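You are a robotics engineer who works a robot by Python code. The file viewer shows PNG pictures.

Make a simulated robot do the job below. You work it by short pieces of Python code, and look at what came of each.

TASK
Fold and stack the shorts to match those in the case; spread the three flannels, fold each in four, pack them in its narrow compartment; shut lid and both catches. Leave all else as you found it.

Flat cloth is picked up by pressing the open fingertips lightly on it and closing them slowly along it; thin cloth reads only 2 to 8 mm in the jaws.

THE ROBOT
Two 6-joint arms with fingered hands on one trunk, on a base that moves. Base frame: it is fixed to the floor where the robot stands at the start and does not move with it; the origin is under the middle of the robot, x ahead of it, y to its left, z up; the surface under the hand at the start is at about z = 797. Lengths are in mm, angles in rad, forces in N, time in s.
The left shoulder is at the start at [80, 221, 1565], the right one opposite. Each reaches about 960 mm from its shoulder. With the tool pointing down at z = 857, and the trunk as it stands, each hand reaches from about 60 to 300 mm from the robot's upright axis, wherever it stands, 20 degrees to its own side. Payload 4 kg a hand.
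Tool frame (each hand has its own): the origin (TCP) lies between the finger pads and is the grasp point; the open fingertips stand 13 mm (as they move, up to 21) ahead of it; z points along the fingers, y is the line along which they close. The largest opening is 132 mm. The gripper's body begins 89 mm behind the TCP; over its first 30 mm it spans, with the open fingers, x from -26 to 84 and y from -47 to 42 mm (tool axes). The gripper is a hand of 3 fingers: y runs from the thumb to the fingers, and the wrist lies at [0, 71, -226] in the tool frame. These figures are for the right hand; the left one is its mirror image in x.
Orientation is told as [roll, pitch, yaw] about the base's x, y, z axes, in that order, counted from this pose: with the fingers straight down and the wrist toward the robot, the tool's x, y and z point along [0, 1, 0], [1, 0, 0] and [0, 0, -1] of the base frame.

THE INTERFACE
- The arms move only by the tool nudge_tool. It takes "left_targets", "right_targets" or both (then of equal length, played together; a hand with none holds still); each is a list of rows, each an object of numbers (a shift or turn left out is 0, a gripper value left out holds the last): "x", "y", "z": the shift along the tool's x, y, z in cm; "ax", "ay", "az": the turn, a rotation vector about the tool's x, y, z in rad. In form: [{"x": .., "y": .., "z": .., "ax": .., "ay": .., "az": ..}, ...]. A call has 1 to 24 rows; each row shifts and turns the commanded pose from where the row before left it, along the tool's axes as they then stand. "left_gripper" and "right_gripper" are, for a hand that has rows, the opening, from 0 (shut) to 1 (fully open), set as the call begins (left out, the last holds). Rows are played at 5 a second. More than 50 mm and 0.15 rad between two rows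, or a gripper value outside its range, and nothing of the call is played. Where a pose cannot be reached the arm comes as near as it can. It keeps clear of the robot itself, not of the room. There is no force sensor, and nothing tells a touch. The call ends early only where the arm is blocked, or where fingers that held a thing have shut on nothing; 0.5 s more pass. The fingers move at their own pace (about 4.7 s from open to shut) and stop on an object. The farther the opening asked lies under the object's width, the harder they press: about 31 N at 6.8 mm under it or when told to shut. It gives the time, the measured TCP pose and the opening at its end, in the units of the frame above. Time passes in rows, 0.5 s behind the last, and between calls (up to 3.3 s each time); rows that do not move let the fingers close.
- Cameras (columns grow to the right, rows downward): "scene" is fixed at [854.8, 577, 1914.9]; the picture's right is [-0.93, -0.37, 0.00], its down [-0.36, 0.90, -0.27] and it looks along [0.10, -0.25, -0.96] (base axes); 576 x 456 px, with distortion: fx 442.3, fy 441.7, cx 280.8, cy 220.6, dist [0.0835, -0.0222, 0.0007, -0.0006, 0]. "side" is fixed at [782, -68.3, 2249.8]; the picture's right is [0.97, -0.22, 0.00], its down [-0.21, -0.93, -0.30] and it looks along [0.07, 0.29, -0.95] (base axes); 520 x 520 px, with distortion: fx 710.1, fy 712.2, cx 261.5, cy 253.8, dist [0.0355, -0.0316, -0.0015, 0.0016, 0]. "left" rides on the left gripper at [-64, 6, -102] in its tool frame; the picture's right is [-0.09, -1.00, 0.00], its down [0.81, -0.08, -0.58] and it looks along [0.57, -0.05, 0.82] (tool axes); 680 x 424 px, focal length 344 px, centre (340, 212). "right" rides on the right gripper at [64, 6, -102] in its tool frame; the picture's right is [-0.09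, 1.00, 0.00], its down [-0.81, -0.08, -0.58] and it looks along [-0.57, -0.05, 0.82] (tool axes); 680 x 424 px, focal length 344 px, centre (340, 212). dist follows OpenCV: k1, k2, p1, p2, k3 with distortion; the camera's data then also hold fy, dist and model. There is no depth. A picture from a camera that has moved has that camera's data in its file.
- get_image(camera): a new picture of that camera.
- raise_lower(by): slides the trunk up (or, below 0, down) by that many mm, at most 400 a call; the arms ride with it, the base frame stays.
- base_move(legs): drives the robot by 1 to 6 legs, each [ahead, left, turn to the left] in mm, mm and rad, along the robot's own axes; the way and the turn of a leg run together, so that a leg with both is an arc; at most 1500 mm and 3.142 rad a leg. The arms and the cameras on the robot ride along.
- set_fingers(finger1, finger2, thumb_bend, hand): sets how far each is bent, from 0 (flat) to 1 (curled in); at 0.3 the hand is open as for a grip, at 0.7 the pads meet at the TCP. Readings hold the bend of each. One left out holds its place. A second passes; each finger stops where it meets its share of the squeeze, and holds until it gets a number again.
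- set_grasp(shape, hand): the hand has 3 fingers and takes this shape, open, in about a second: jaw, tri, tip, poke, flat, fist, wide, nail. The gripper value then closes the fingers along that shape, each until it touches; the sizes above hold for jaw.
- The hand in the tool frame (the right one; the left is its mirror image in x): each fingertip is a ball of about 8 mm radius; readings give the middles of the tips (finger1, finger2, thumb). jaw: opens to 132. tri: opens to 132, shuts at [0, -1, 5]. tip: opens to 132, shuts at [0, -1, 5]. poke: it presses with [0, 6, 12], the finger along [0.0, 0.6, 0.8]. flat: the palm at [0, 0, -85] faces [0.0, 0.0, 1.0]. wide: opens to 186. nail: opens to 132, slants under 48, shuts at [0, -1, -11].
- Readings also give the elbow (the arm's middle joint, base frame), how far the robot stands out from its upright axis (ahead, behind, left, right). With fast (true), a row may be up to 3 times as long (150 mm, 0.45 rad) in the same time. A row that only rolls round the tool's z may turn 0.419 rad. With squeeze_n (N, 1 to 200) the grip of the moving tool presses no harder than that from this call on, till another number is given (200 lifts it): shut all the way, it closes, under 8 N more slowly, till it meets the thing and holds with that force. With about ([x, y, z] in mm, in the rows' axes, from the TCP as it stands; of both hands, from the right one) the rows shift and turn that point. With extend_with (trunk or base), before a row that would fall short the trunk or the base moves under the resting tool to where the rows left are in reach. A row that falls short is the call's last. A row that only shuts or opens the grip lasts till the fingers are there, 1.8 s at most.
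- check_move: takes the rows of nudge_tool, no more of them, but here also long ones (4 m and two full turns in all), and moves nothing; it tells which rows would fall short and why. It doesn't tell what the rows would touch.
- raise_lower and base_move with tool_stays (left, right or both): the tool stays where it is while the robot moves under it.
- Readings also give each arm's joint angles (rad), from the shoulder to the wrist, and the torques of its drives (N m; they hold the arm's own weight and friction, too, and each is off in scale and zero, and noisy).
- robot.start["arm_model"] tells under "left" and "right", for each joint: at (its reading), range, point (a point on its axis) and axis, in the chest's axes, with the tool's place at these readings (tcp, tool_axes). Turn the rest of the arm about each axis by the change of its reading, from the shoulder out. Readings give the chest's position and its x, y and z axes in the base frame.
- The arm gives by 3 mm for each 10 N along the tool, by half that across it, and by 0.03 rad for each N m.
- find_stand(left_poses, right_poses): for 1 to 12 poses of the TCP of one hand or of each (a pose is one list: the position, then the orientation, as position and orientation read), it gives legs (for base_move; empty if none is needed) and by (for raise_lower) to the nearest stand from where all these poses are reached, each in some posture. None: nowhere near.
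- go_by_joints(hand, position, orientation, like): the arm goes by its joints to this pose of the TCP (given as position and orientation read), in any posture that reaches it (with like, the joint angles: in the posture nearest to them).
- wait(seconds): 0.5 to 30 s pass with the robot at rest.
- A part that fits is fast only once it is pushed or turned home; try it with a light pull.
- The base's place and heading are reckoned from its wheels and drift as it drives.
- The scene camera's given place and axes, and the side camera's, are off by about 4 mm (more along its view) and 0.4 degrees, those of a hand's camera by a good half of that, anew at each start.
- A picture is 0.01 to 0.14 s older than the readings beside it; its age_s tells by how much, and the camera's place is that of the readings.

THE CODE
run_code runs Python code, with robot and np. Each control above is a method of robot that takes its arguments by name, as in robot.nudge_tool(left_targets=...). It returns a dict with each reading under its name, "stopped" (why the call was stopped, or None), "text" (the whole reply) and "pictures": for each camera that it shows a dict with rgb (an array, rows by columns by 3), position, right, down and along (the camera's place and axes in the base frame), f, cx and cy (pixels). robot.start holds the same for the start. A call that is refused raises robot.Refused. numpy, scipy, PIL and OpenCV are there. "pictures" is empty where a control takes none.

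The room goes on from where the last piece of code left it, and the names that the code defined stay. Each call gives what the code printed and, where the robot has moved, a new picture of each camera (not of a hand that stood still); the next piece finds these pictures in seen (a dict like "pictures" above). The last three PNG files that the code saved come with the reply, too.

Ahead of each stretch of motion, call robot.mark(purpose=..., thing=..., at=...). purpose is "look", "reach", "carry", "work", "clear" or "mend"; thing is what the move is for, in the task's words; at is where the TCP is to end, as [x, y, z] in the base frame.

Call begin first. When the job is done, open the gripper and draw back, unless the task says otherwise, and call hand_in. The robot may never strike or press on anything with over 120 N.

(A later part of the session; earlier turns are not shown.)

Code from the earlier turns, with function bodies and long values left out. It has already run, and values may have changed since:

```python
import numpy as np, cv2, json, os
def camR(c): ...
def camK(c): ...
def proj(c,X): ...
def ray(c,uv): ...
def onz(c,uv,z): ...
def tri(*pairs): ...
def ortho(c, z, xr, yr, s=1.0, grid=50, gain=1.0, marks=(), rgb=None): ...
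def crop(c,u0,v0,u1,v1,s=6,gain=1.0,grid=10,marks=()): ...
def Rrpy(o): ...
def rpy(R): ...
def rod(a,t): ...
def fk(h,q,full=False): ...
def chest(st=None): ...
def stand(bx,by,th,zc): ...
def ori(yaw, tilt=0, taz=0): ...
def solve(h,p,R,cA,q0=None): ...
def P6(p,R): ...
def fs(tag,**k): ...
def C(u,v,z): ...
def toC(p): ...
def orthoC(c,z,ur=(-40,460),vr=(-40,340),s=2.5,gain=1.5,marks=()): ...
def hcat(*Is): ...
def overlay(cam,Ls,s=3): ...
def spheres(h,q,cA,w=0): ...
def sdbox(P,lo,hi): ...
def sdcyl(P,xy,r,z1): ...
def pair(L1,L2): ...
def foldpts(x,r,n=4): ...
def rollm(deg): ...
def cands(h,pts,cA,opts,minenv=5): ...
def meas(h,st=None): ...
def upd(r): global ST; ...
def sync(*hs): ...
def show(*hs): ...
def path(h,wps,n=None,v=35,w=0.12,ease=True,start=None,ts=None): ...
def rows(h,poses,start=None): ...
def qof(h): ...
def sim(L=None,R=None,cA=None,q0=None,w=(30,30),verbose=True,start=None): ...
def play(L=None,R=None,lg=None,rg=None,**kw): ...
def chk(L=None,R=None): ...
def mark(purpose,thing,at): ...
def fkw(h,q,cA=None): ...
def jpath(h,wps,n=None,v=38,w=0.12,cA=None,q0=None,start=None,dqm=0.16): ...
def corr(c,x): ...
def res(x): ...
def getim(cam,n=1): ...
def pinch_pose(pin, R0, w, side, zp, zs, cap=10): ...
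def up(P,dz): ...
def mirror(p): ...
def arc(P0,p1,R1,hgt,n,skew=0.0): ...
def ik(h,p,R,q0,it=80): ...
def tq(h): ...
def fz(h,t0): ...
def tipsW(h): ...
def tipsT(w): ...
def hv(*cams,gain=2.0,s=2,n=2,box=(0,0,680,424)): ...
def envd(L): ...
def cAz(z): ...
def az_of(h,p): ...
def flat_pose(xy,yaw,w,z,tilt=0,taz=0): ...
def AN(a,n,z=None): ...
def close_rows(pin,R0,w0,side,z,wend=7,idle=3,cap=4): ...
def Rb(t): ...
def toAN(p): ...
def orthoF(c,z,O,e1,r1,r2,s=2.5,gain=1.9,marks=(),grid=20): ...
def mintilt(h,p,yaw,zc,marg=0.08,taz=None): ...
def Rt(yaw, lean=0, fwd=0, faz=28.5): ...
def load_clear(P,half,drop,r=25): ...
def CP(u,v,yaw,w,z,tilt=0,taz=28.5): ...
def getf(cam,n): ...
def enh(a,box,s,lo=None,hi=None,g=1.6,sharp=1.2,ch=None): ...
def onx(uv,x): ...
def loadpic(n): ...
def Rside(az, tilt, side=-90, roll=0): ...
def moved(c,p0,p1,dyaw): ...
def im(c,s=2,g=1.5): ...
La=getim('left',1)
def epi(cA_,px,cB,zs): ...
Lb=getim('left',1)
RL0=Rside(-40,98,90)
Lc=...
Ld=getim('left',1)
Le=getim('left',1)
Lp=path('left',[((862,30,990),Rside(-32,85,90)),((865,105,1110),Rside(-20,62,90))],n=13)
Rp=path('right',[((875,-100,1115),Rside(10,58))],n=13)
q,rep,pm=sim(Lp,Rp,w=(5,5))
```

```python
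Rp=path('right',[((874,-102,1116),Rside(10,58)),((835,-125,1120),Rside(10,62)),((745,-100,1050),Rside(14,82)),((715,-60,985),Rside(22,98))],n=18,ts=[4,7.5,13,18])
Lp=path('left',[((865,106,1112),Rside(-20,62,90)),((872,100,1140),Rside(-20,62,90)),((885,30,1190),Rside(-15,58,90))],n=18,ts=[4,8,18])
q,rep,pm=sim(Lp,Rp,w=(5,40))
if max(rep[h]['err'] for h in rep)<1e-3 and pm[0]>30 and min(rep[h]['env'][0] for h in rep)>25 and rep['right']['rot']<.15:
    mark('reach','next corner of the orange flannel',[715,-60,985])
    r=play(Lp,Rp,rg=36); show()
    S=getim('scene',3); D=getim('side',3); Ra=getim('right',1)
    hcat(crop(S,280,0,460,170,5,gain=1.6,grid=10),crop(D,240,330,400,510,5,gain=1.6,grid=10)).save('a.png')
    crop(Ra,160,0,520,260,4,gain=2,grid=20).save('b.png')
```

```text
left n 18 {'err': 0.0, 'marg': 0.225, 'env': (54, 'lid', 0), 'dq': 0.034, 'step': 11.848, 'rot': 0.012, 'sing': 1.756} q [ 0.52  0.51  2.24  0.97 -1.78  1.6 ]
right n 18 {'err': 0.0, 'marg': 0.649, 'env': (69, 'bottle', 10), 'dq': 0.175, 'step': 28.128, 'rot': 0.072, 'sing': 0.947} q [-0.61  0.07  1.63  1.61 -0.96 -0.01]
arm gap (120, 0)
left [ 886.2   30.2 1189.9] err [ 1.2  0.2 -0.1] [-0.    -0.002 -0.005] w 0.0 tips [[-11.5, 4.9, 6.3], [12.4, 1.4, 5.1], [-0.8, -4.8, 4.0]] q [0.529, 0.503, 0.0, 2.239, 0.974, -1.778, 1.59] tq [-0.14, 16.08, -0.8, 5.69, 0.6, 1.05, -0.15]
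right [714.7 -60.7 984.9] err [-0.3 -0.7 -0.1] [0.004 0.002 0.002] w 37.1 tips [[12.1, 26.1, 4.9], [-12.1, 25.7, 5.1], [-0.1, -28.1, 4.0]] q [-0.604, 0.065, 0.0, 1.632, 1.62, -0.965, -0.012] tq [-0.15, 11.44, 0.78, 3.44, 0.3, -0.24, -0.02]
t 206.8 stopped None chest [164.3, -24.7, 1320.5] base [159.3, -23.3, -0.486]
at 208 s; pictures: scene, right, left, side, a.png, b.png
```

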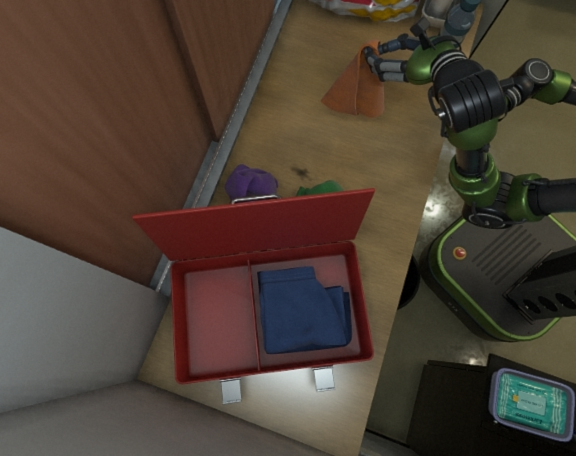

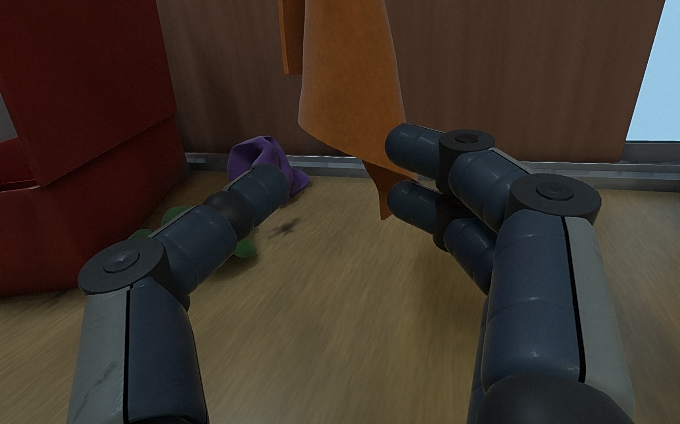

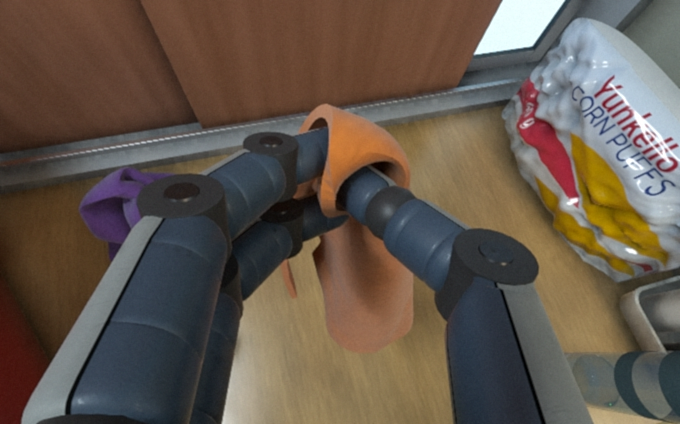

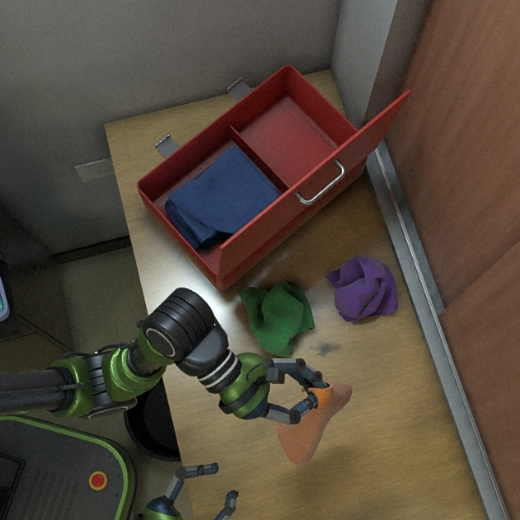

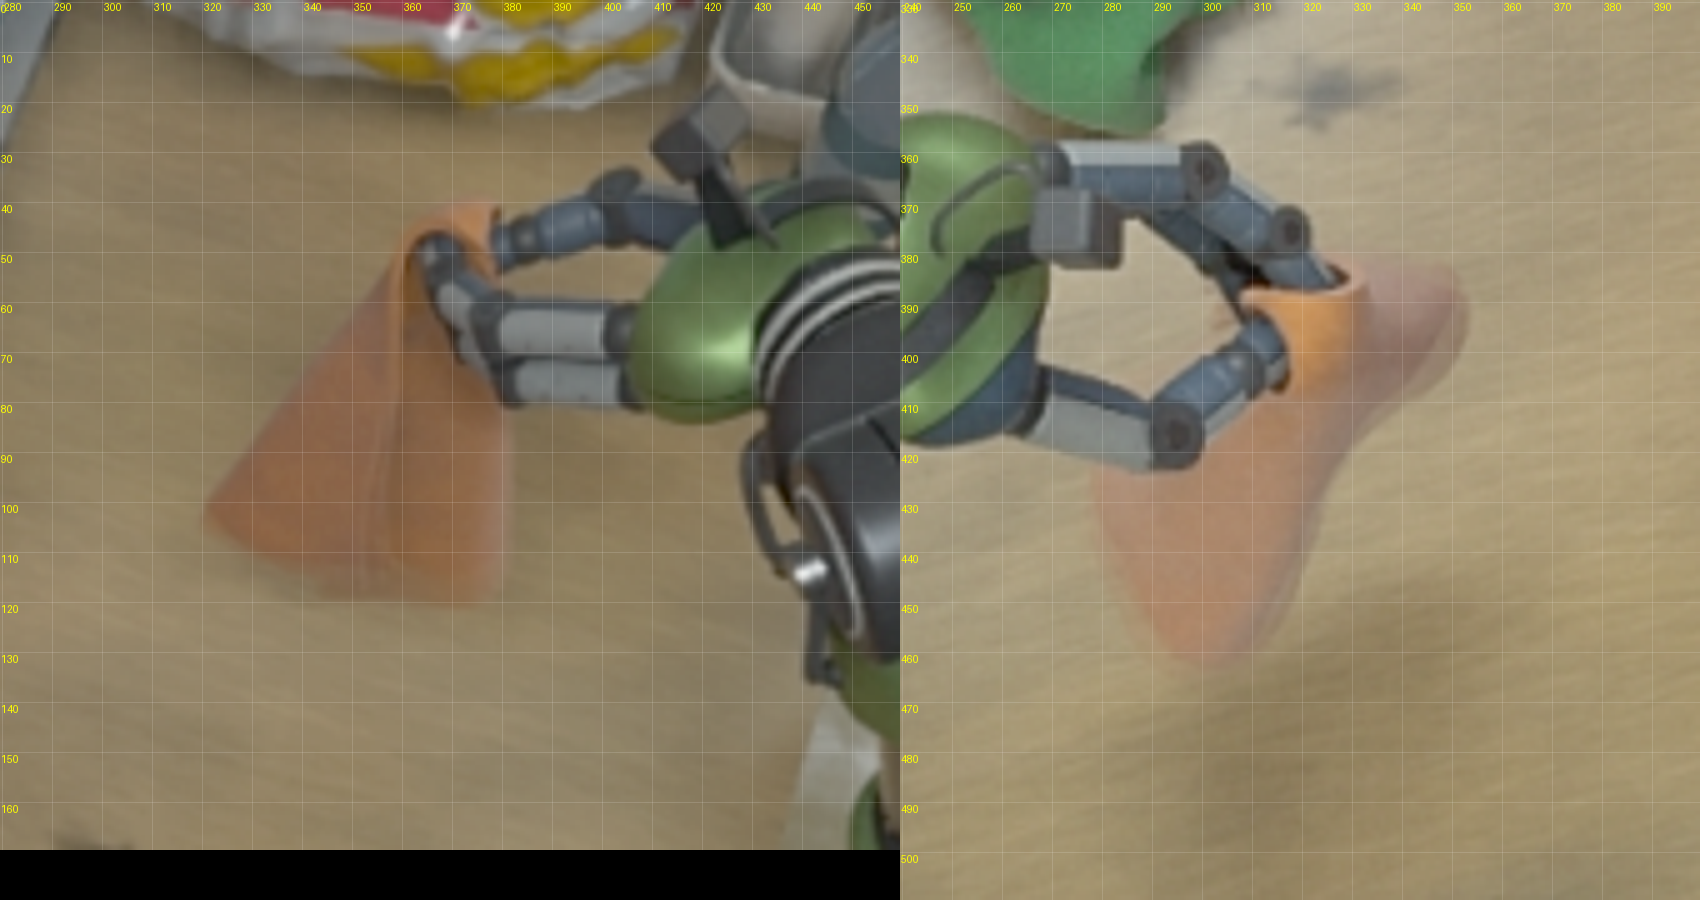

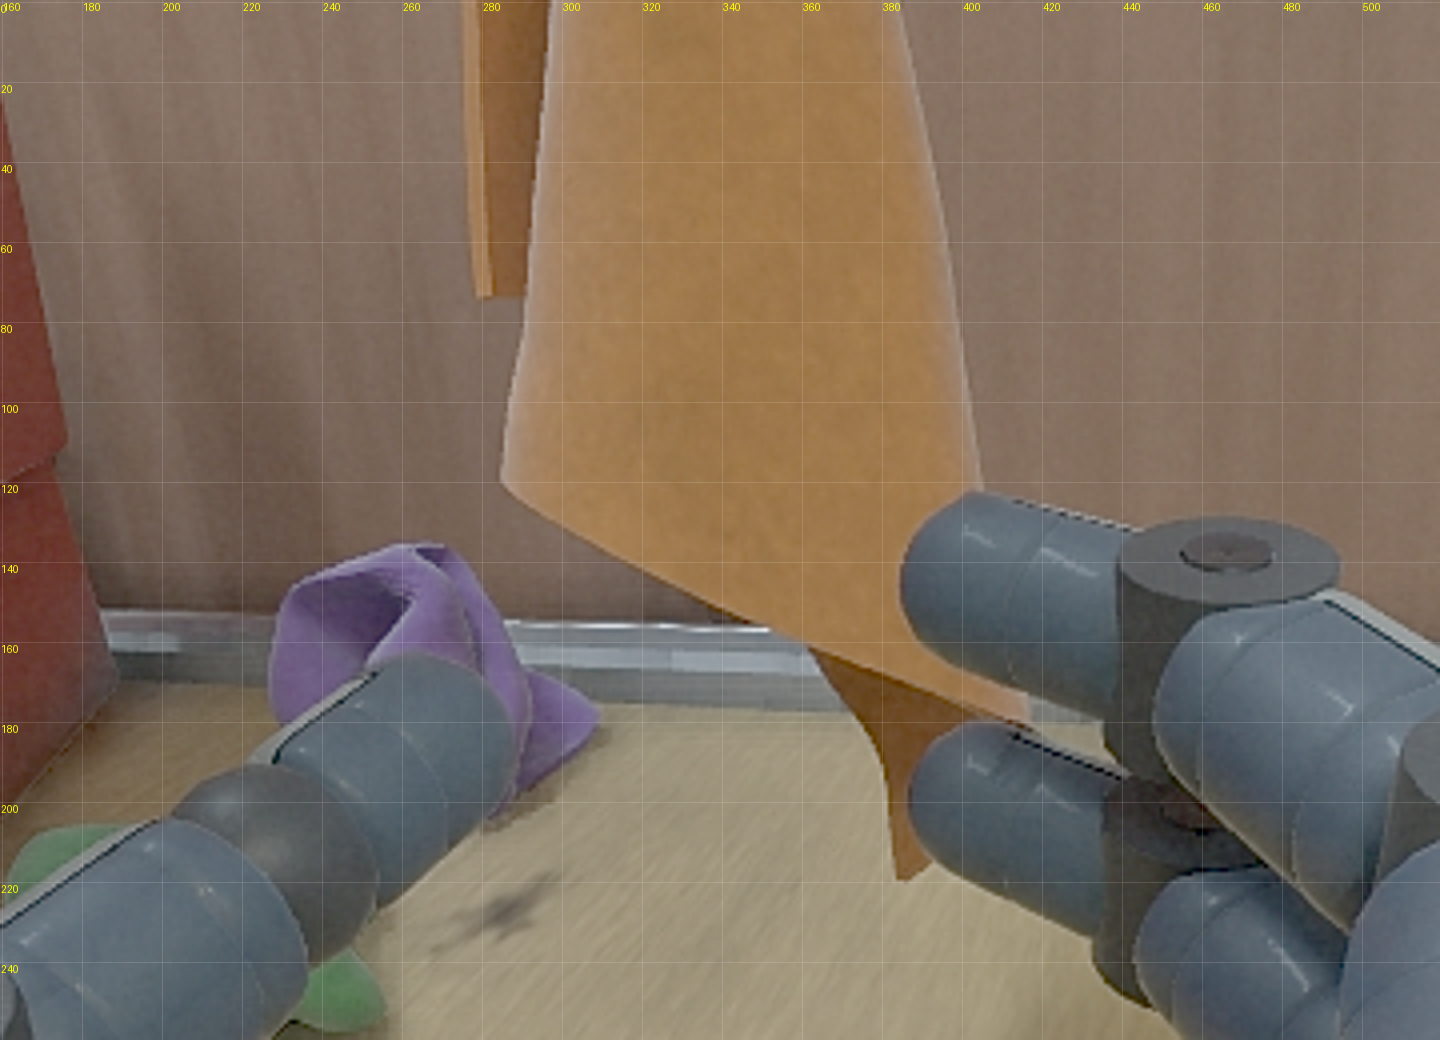

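```python
Ra=getim('right',1); La=getim('left',1); S=getim('scene',1); D=getim('side',1)
hcat(crop(Ra,240,0,440,240,4,gain=2,grid=10),crop(La,260,180,440,370,5,gain=2,grid=10)).save('a.png')
hcat(crop(S,300,30,400,130,8,gain=1.6,grid=10),crop(D,270,370,370,470,8,gain=1.6,grid=10)).save('b.png')
```

```text
at 213 s; pictures: a.png, b.png
```

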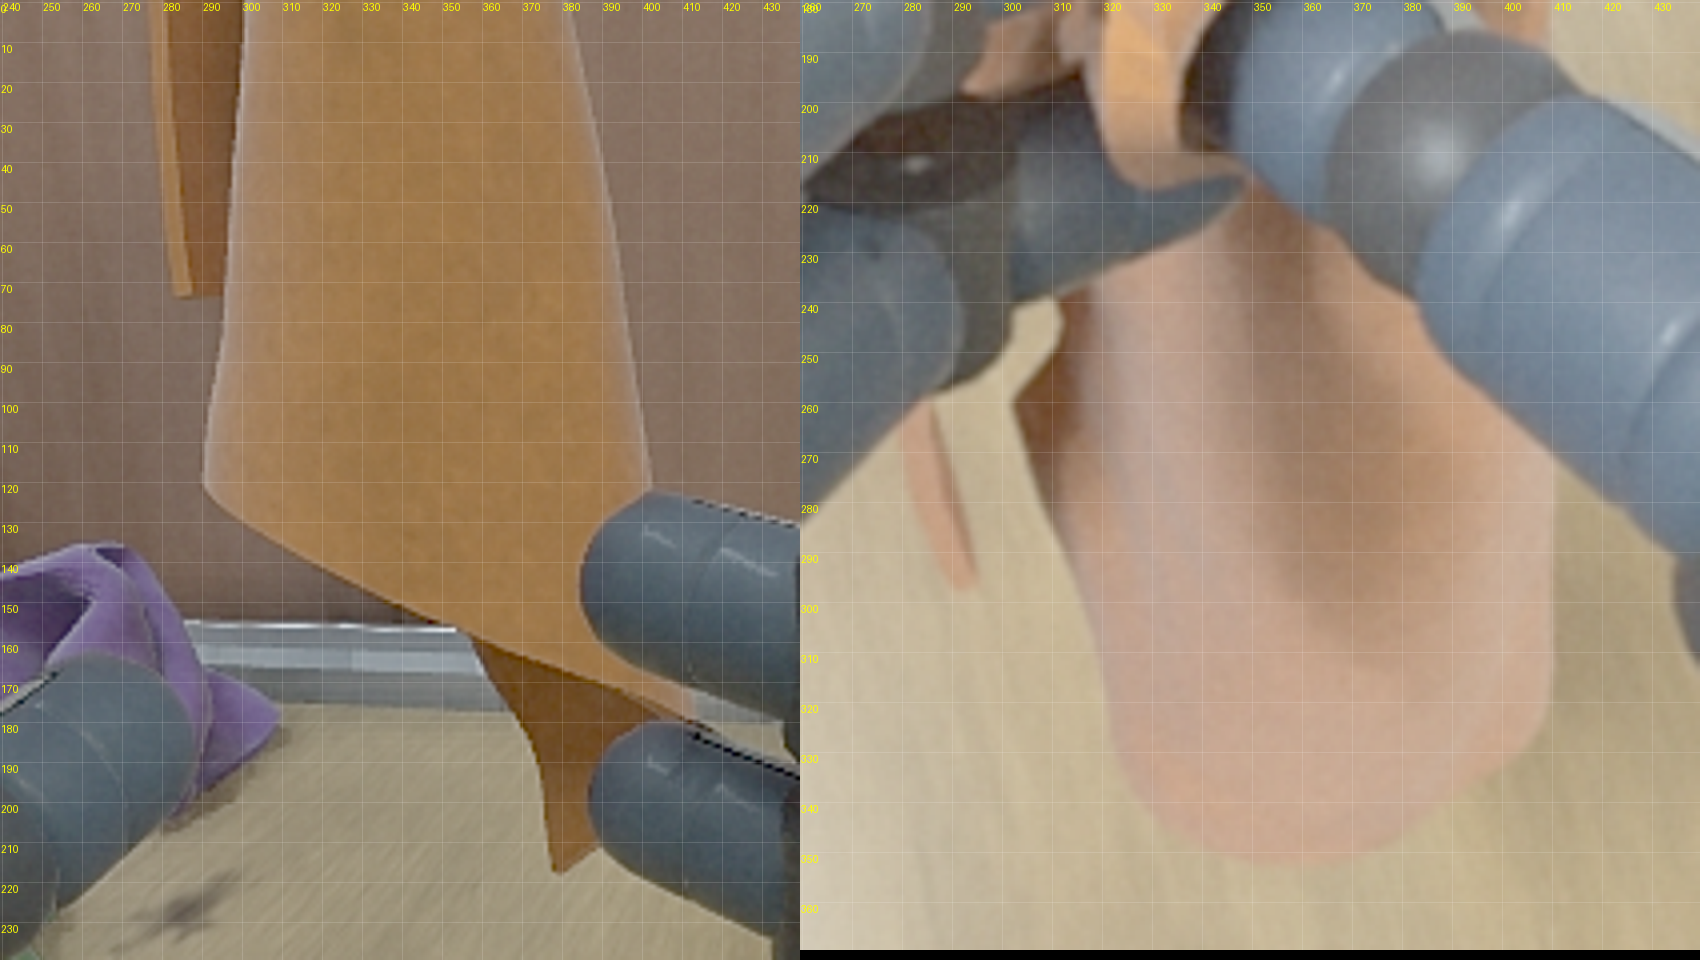

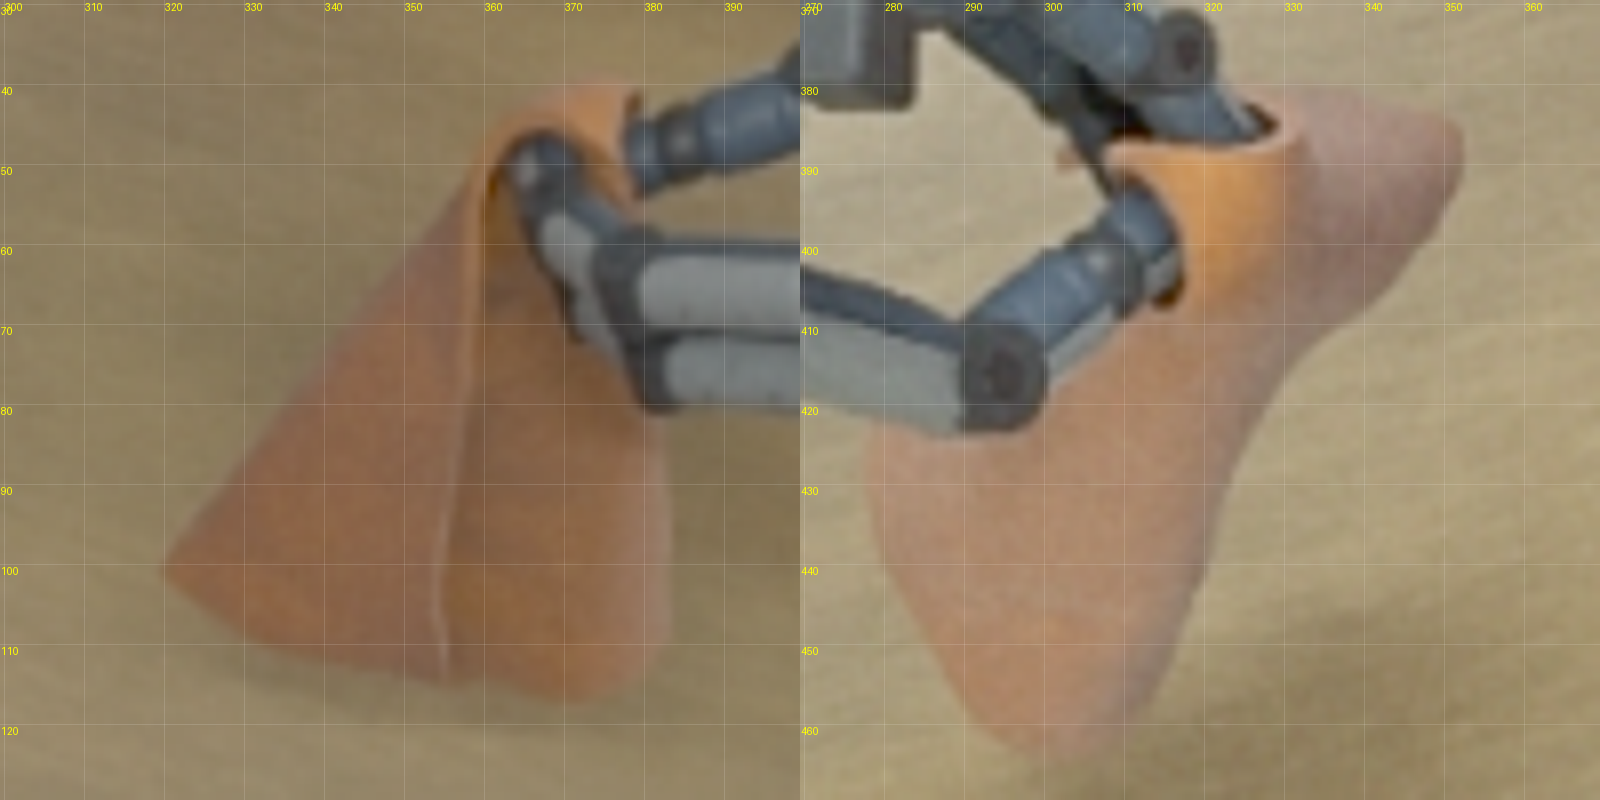

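```python
print('corner A',tri((Ra,(285,73)),(La,(292,297)),(S,(355,115)),(D,(302,389))))
print('far fold',tri((S,(319.5,101)),(D,(352,387))))
print('near bend',tri((Ra,(291,122)),(La,(330,342)),(S,(372,117))))
print('corner B?'); epi(La,(302,260),[Ra,S,D],[1000,980,960,940,900,880,860])
print('lowest'); epi(Ra,(379,217),[La,S,D],[900,885,870,855])
```

```text
corner A (array([ 884.2,   58.4, 1010.7]), [0.8, 1.3, 0.6, 1.2])
far fold (array([973.1,  43.9, 991.7]), [0.3, 0.3])
near bend (array([844.9,  33.5, 980.3]), [2.4, 1.2, 2.2])
corner B?
1000 [ 915.   44. 1000.] [array([319.,  81.]), array([344., 107.]), array([320., 394.])]
980 [920.  43. 980.] [array([324., 102.]), array([340., 111.]), array([322., 395.])]
960 [926.  43. 960.] [array([329., 122.]), array([337., 114.]), array([324., 396.])]
940 [931.  42. 940.] [array([334., 140.]), array([334., 117.]), array([326., 397.])]
900 [942.  41. 900.] [array([342., 173.]), array([329., 124.]), array([330., 398.])]
880 [947.  41. 880.] [array([346., 188.]), array([326., 126.]), array([332., 399.])]
860 [952.  40. 860.] [array([350., 201.]), array([324., 129.]), array([334., 400.])]
lowest
900 [852. -28. 900.] [array([378., 325.]), array([372., 112.]), array([293., 447.])]
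885 [879. -19. 885.] [array([363., 305.]), array([360., 114.]), array([305., 439.])]
870 [905. -11. 870.] [array([349., 286.]), array([348., 117.]), array([317., 432.])]
855 [931.  -2. 855.] [array([337., 270.]), array([336., 119.]), array([329., 425.])]
at 213 s; pictures: none, as the robot has not moved
```

```python
for az,tilt,z in [(45,50,1150),(45,40,1150),(60,40,1140),(60,30,1130),(70,30,1130)]:
    Lp=path('left',[((880,5,z),Rside(az,tilt,90))],n=14)
    print(az,tilt,z); q,rep,pm=sim(Lp,None,w=(5,36))
for yaw in (130,150,165):
    for tilt in (30,40):
        Lp=path('left',[((880,5,1135),ori(yaw,tilt,10))],n=16)
        print(yaw,tilt); q,rep,pm=sim(Lp,None,w=(5,36))
```

```text
45 50 1150
left n 14 {'err': 0.0, 'marg': 0.238, 'env': (146, 'lid', 0), 'dq': 0.119, 'step': 3.872, 'rot': 0.086, 'sing': 1.617} q [-0.01  0.53  2.1  -0.39 -1.62  2.28]
arm gap (56, 13)
45 40 1150
left n 14 {'err': 0.0, 'marg': 0.235, 'env': (146, 'lid', 0), 'dq': 0.108, 'step': 3.872, 'rot': 0.089, 'sing': 1.722} q [ 0.05  0.61  2.07 -0.25 -1.76  2.36]
arm gap (52, 13)
60 40 1140
left n 14 {'err': 0.0, 'marg': 0.239, 'env': (147, 'lid', 0), 'dq': 0.137, 'step': 4.582, 'rot': 0.109, 'sing': 1.675} q [-0.    0.64  1.95 -0.5  -1.73  2.53]
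arm gap (43, 13)
60 30 1130
left n 14 {'err': 0.0, 'marg': 0.2, 'env': (146, 'lid', 0), 'dq': 0.124, 'step': 5.322, 'rot': 0.113, 'sing': 1.717} q [ 0.07  0.67  1.95 -0.33 -1.81  2.63]
arm gap (48, 13)
70 30 1130
left n 14 {'err': 0.0, 'marg': 0.197, 'env': (147, 'lid', 0), 'dq': 0.142, 'step': 5.322, 'rot': 0.126, 'sing': 1.693} q [ 0.04  0.7   1.87 -0.47 -1.81  2.74]
arm gap (46, 12)
130 30
left n 16 {'err': 0.0, 'marg': 0.235, 'env': (143, 'lid', 0), 'dq': 0.064, 'step': 4.254, 'rot': 0.071, 'sing': 1.676} q [ 0.25  0.54  2.17  0.25 -1.69  2.5 ]
arm gap (85, 15)
130 40
left n 16 {'err': 0.0, 'marg': 0.239, 'env': (143, 'lid', 0), 'dq': 0.061, 'step': 4.254, 'rot': 0.065, 'sing': 1.515} q [ 0.22  0.43  2.25  0.19 -1.52  2.4 ]
arm gap (99, 15)
150 30
left n 16 {'err': 0.0, 'marg': 0.228, 'env': (143, 'lid', 0), 'dq': 0.086, 'step': 4.254, 'rot': 0.092, 'sing': 1.542} q [ 0.2   0.51  2.2   0.01 -1.56  2.77]
arm gap (85, 15)
150 40
left n 16 {'err': 0.0, 'marg': 0.247, 'env': (143, 'lid', 0), 'dq': 0.09, 'step': 4.254, 'rot': 0.087, 'sing': 1.364} q [ 0.17  0.39  2.27 -0.05 -1.37  2.72]
arm gap (92, 15)
165 30
left n 16 {'err': 0.0, 'marg': 0.001, 'env': (144, 'lid', 0), 'dq': 0.105, 'step': 4.254, 'rot': 0.109, 'sing': 1.455} q [ 0.16  0.49  2.2  -0.19 -1.51  3.  ]
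arm gap (82, 15)
165 40
left n 16 {'err': 0.0, 'marg': 0.016, 'env': (143, 'lid', 0), 'dq': 0.113, 'step': 4.254, 'rot': 0.104, 'sing': 1.276} q [ 0.12  0.38  2.26 -0.26 -1.3   2.99]
arm gap (87, 15)
at 213 s; pictures: none, as the robot has not moved
```

```python
Lp=path('left',[((885,5,1140),ori(148,30,25))],n=15)
q,rep,pm=sim(Lp,None,w=(5,36))
if rep['left']['err']<1e-3 and pm[0]>30:
    mark('work','orange flannel: spread',[885,5,1140])
    r=play(Lp+[Lp[-1]]*3,None); show('left')
    Ra=getim('right',1); La=getim('left',1); S=getim('scene',1); D=getim('side',1)
    hcat(crop(Ra,200,0,480,300,3,gain=2,grid=20),crop(La,220,100,500,400,3,gain=2,grid=20)).save('a.png')
```

```text
left n 15 {'err': 0.0, 'marg': 0.242, 'env': (144, 'lid', 0), 'dq': 0.087, 'step': 4.219, 'rot': 0.096, 'sing': 1.606} q [ 0.15  0.57  2.13 -0.09 -1.64  2.68]
arm gap (68, 14)
left [ 885.9    5.2 1140. ] err [0.9 0.2 0. ] [ 0.001 -0.001 -0.002] w 0.0 tips [[-11.5, 4.9, 6.3], [12.1, 0.6, 4.8], [0.6, -3.5, 3.2]] q [0.154, 0.565, 0.0, 2.138, -0.089, -1.641, 2.683] tq [-0.13, 16.61, -0.52, 6.51, 0.2, 1.1, -0.16]
t 216.6 stopped None chest [164.3, -25.3, 1320.4] base [159.4, -23.3, -0.486]
at 218 s; pictures: scene, left, side, a.png
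```

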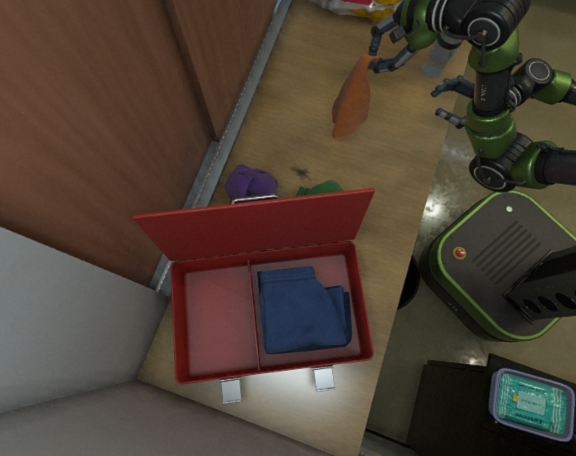

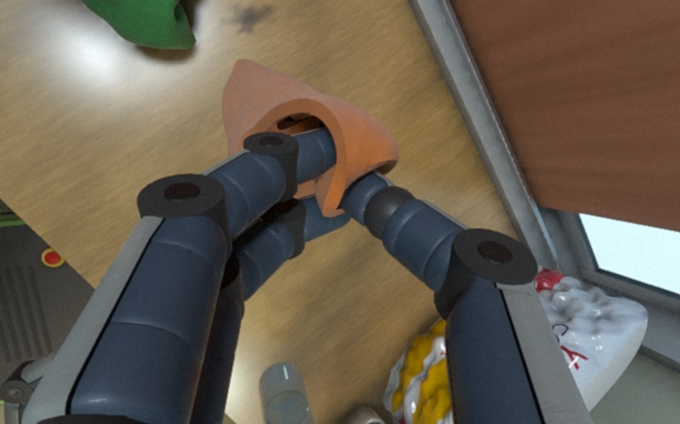

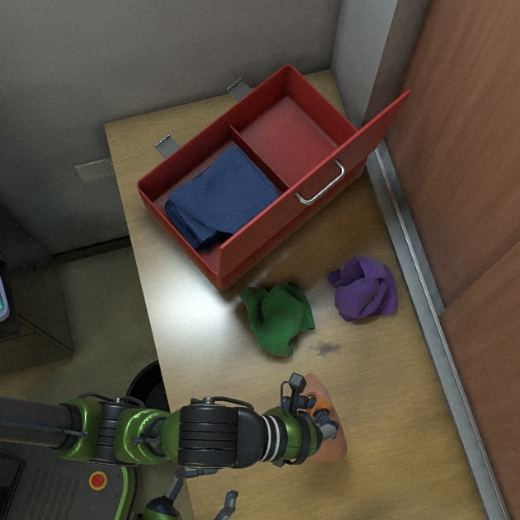

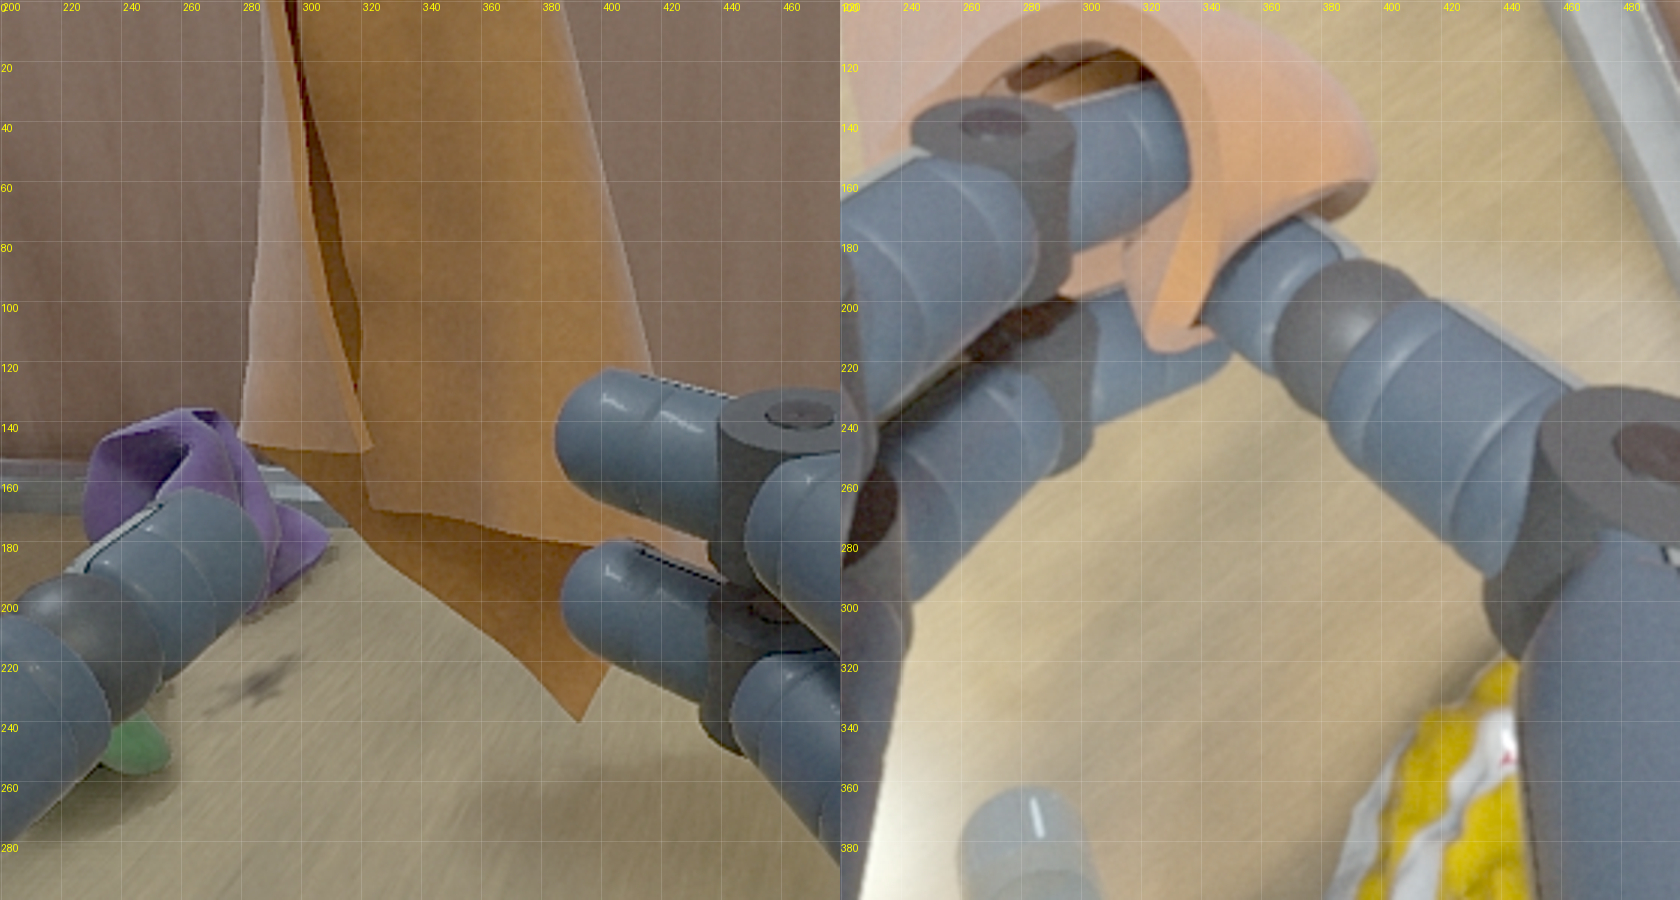

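```python
Ra=getim('right',1); S=getim('scene',1)
epi(Ra,(322,149),[S,La],[965,955,945,935,925])
Rp=path('right',[((775,-32,962),Rside(26,92))],n=6)
q,rep,pm=sim(None,Rp,w=(5,26))
mark('reach','next corner of the orange flannel',[865,15,960])
r=play(None,Rp,rg=24); show('right')
Rb=getim('right',1)
hcat(crop(Ra,200,0,480,300,3,gain=2,grid=20),crop(Rb,200,0,480,300,3,gain=2,grid=20)).save('a.png')
crop(S,310,40,400,150,7,gain=1.7,grid=10).save('b.png')
```

```text
965 [826.   3. 965.] [array([383., 113.]), array([213., 210.])]
955 [856.  19. 955.] [array([368., 116.]), array([234., 172.])]
945 [887.  35. 945.] [array([353., 120.]), array([254., 136.])]
935 [917.  50. 935.] [array([339., 123.]), array([273., 103.])]
925 [947.  66. 925.] [array([324., 126.]), array([290.,  72.])]
right n 6 {'err': 0.0, 'marg': 0.956, 'env': (43, 'bottle', 5), 'dq': 0.06, 'step': 16.492, 'rot': 0.03, 'sing': 0.965} q [-0.62  0.26  1.38  1.56 -1.02  0.05]
arm gap (71, 0)
right [774.5 -32.2 962.6] err [-0.5 -0.2  0.6] [ 0.005 -0.003  0.003] w 23.4 tips [[12.3, 19.9, 5.4], [-11.9, 19.0, 5.7], [-0.4, -20.9, 3.7]] q [-0.618, 0.26, 0.0, 1.384, 1.566, -1.025, 0.04] tq [-0.25, 14.48, 0.51, 3.71, 0.54, -0.15, 0.05]
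t 223.3 stopped None chest [164.6, -25.2, 1320.4] base [159.3, -23.3, -0.486]
at 223 s; pictures: scene, right, side, a.png, b.png
```

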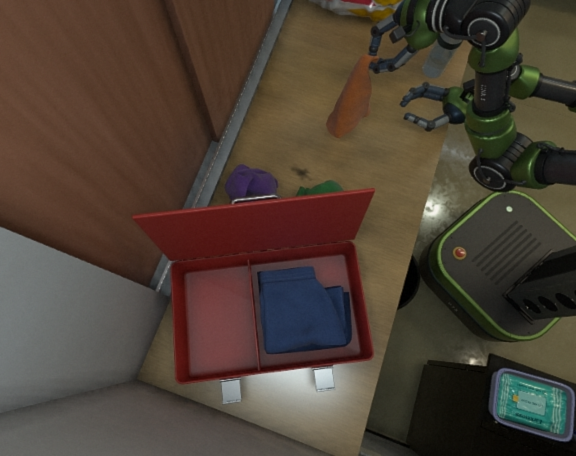

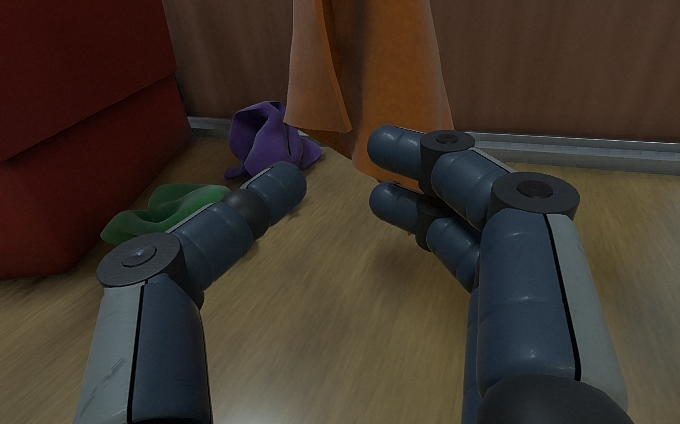

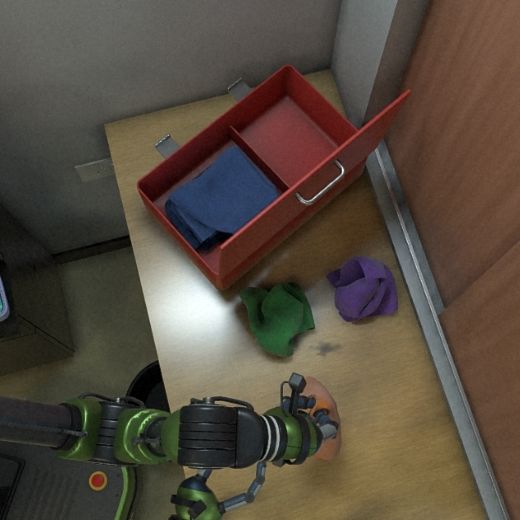

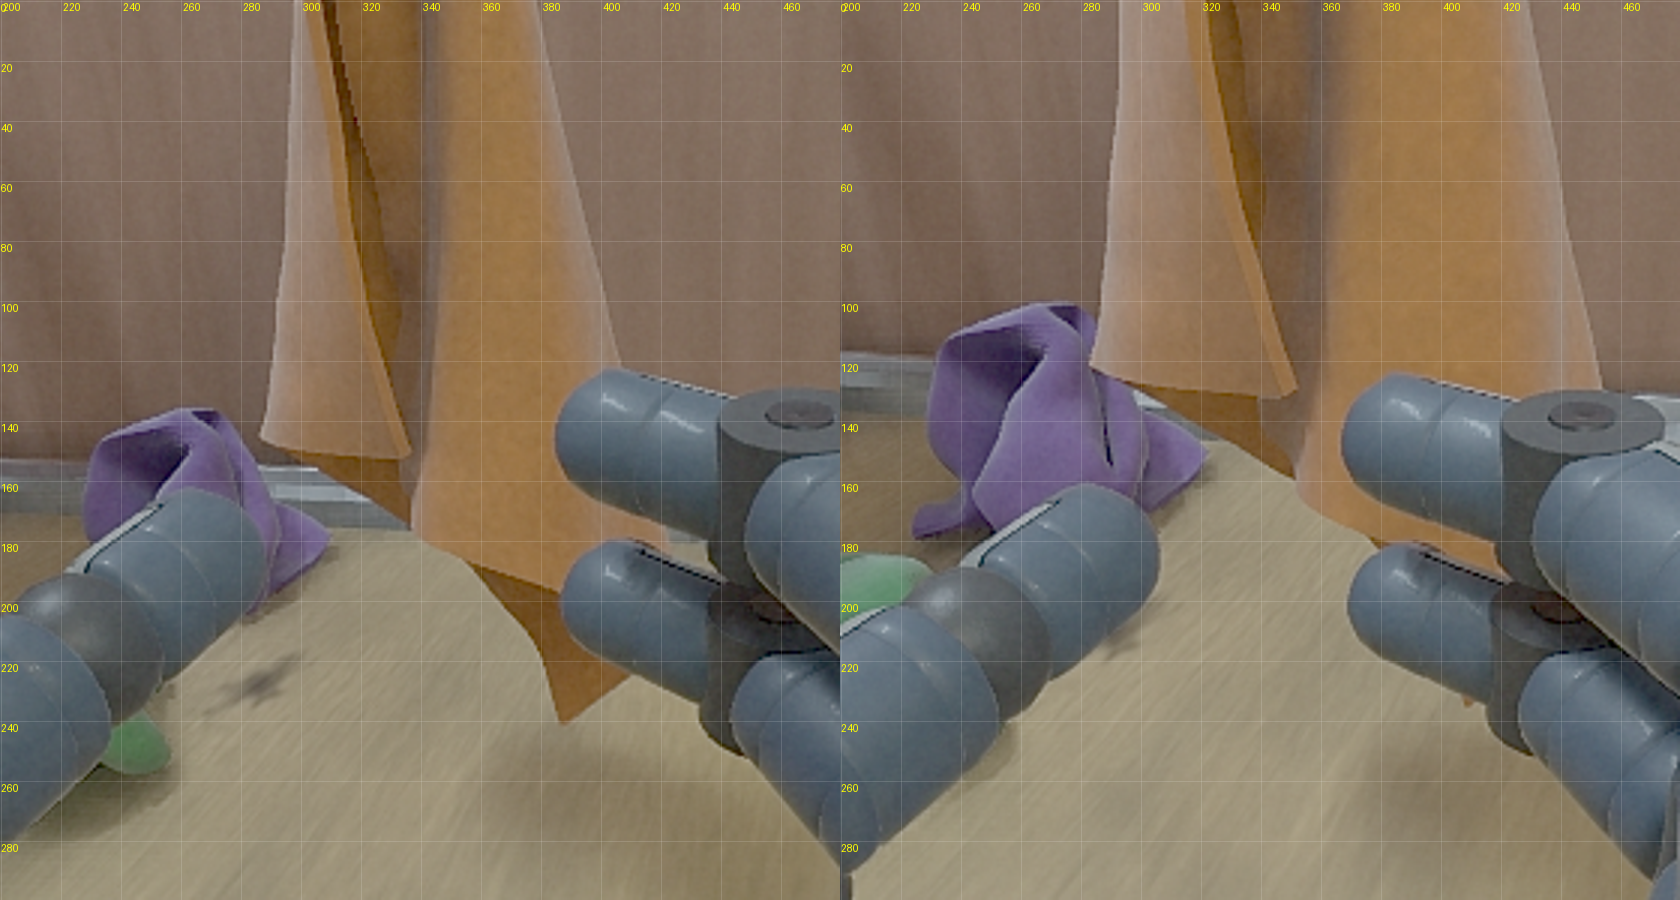

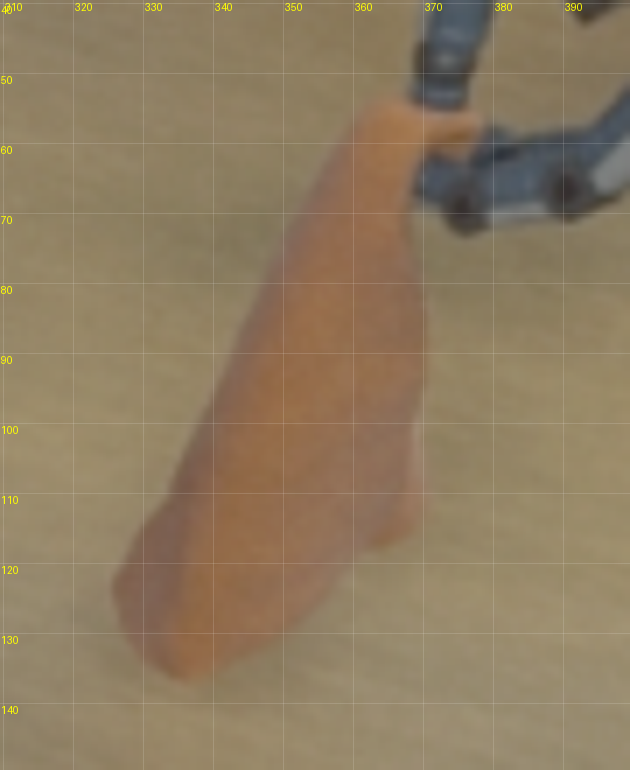

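```python
print('A',tri((Ra,(335,151)),(Rb,(350,131))))
print('A+S',tri((Ra,(335,151)),(Rb,(350,131)),(S,(368,115))))
print('A bend',tri((Ra,(287,145)),(Rb,(283,122))))
print('B lobe',tri((Ra,(337,176)),(Rb,(352,164))))
print('B lobe2',tri((Ra,(360,188)),(Rb,(378,180))))
print('low',tri((Ra,(387,241)),(Rb,(409,236))))
epi(Rb,(350,131),[Ra,S],[965,960,955,950])
epi(Rb,(283,122),[Ra,S],[965,955,945,935])
epi(Rb,(352,164),[Ra,S],[945,935,925,915])
```

```text
A (array([872.4,  13.3, 947.8]), [1.7, 1.7])
A+S (array([859.7,   9.3, 951.1]), [1.4, 3.7, 4.5])
A bend (array([858.4,  52.3, 956.2]), [0.8, 0.8])
B lobe (array([865.1,  10.3, 928.4]), [1.7, 1.7])
B lobe2 (array([866.2,  -8.2, 918.4]), [0.4, 0.4])
low (array([942. ,  -6.8, 818.5]), [0.5, 0.5])
965 [829. -10. 965.] [array([341., 149.]), array([384., 107.])]
960 [841.  -4. 960.] [array([340., 150.]), array([378., 109.])]
955 [853.   2. 955.] [array([340., 151.]), array([371., 111.])]
950 [866.   8. 950.] [array([339., 152.]), array([365., 112.])]
965 [834.  33. 965.] [array([291., 145.]), array([376., 122.])]
955 [860.  53. 955.] [array([288., 147.]), array([362., 128.])]
945 [886.  73. 945.] [array([285., 148.]), array([348., 133.])]
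935 [911.  93. 935.] [array([283., 149.]), array([335., 139.])]
945 [833.  -8. 945.] [array([342., 173.]), array([380., 112.])]
935 [852.   2. 935.] [array([342., 175.]), array([370., 115.])]
925 [871.  12. 925.] [array([341., 177.]), array([361., 118.])]
915 [890.  21. 915.] [array([340., 179.]), array([352., 120.])]
at 223 s; pictures: none, as the robot has not moved
```

```python
Rb2=getim('right',2); S=getim('scene',3); La=getim('left',2); D=getim('side',2)
hcat(crop(Rb2,260,0,470,250,4,gain=2.4,grid=10),crop(S,310,40,400,150,8,gain=1.7,grid=10)).save('a.png')
crop(La,190,40,420,240,5,gain=1.8,grid=10).save('b.png')
```

```text
at 223 s; pictures: a.png, b.png
```

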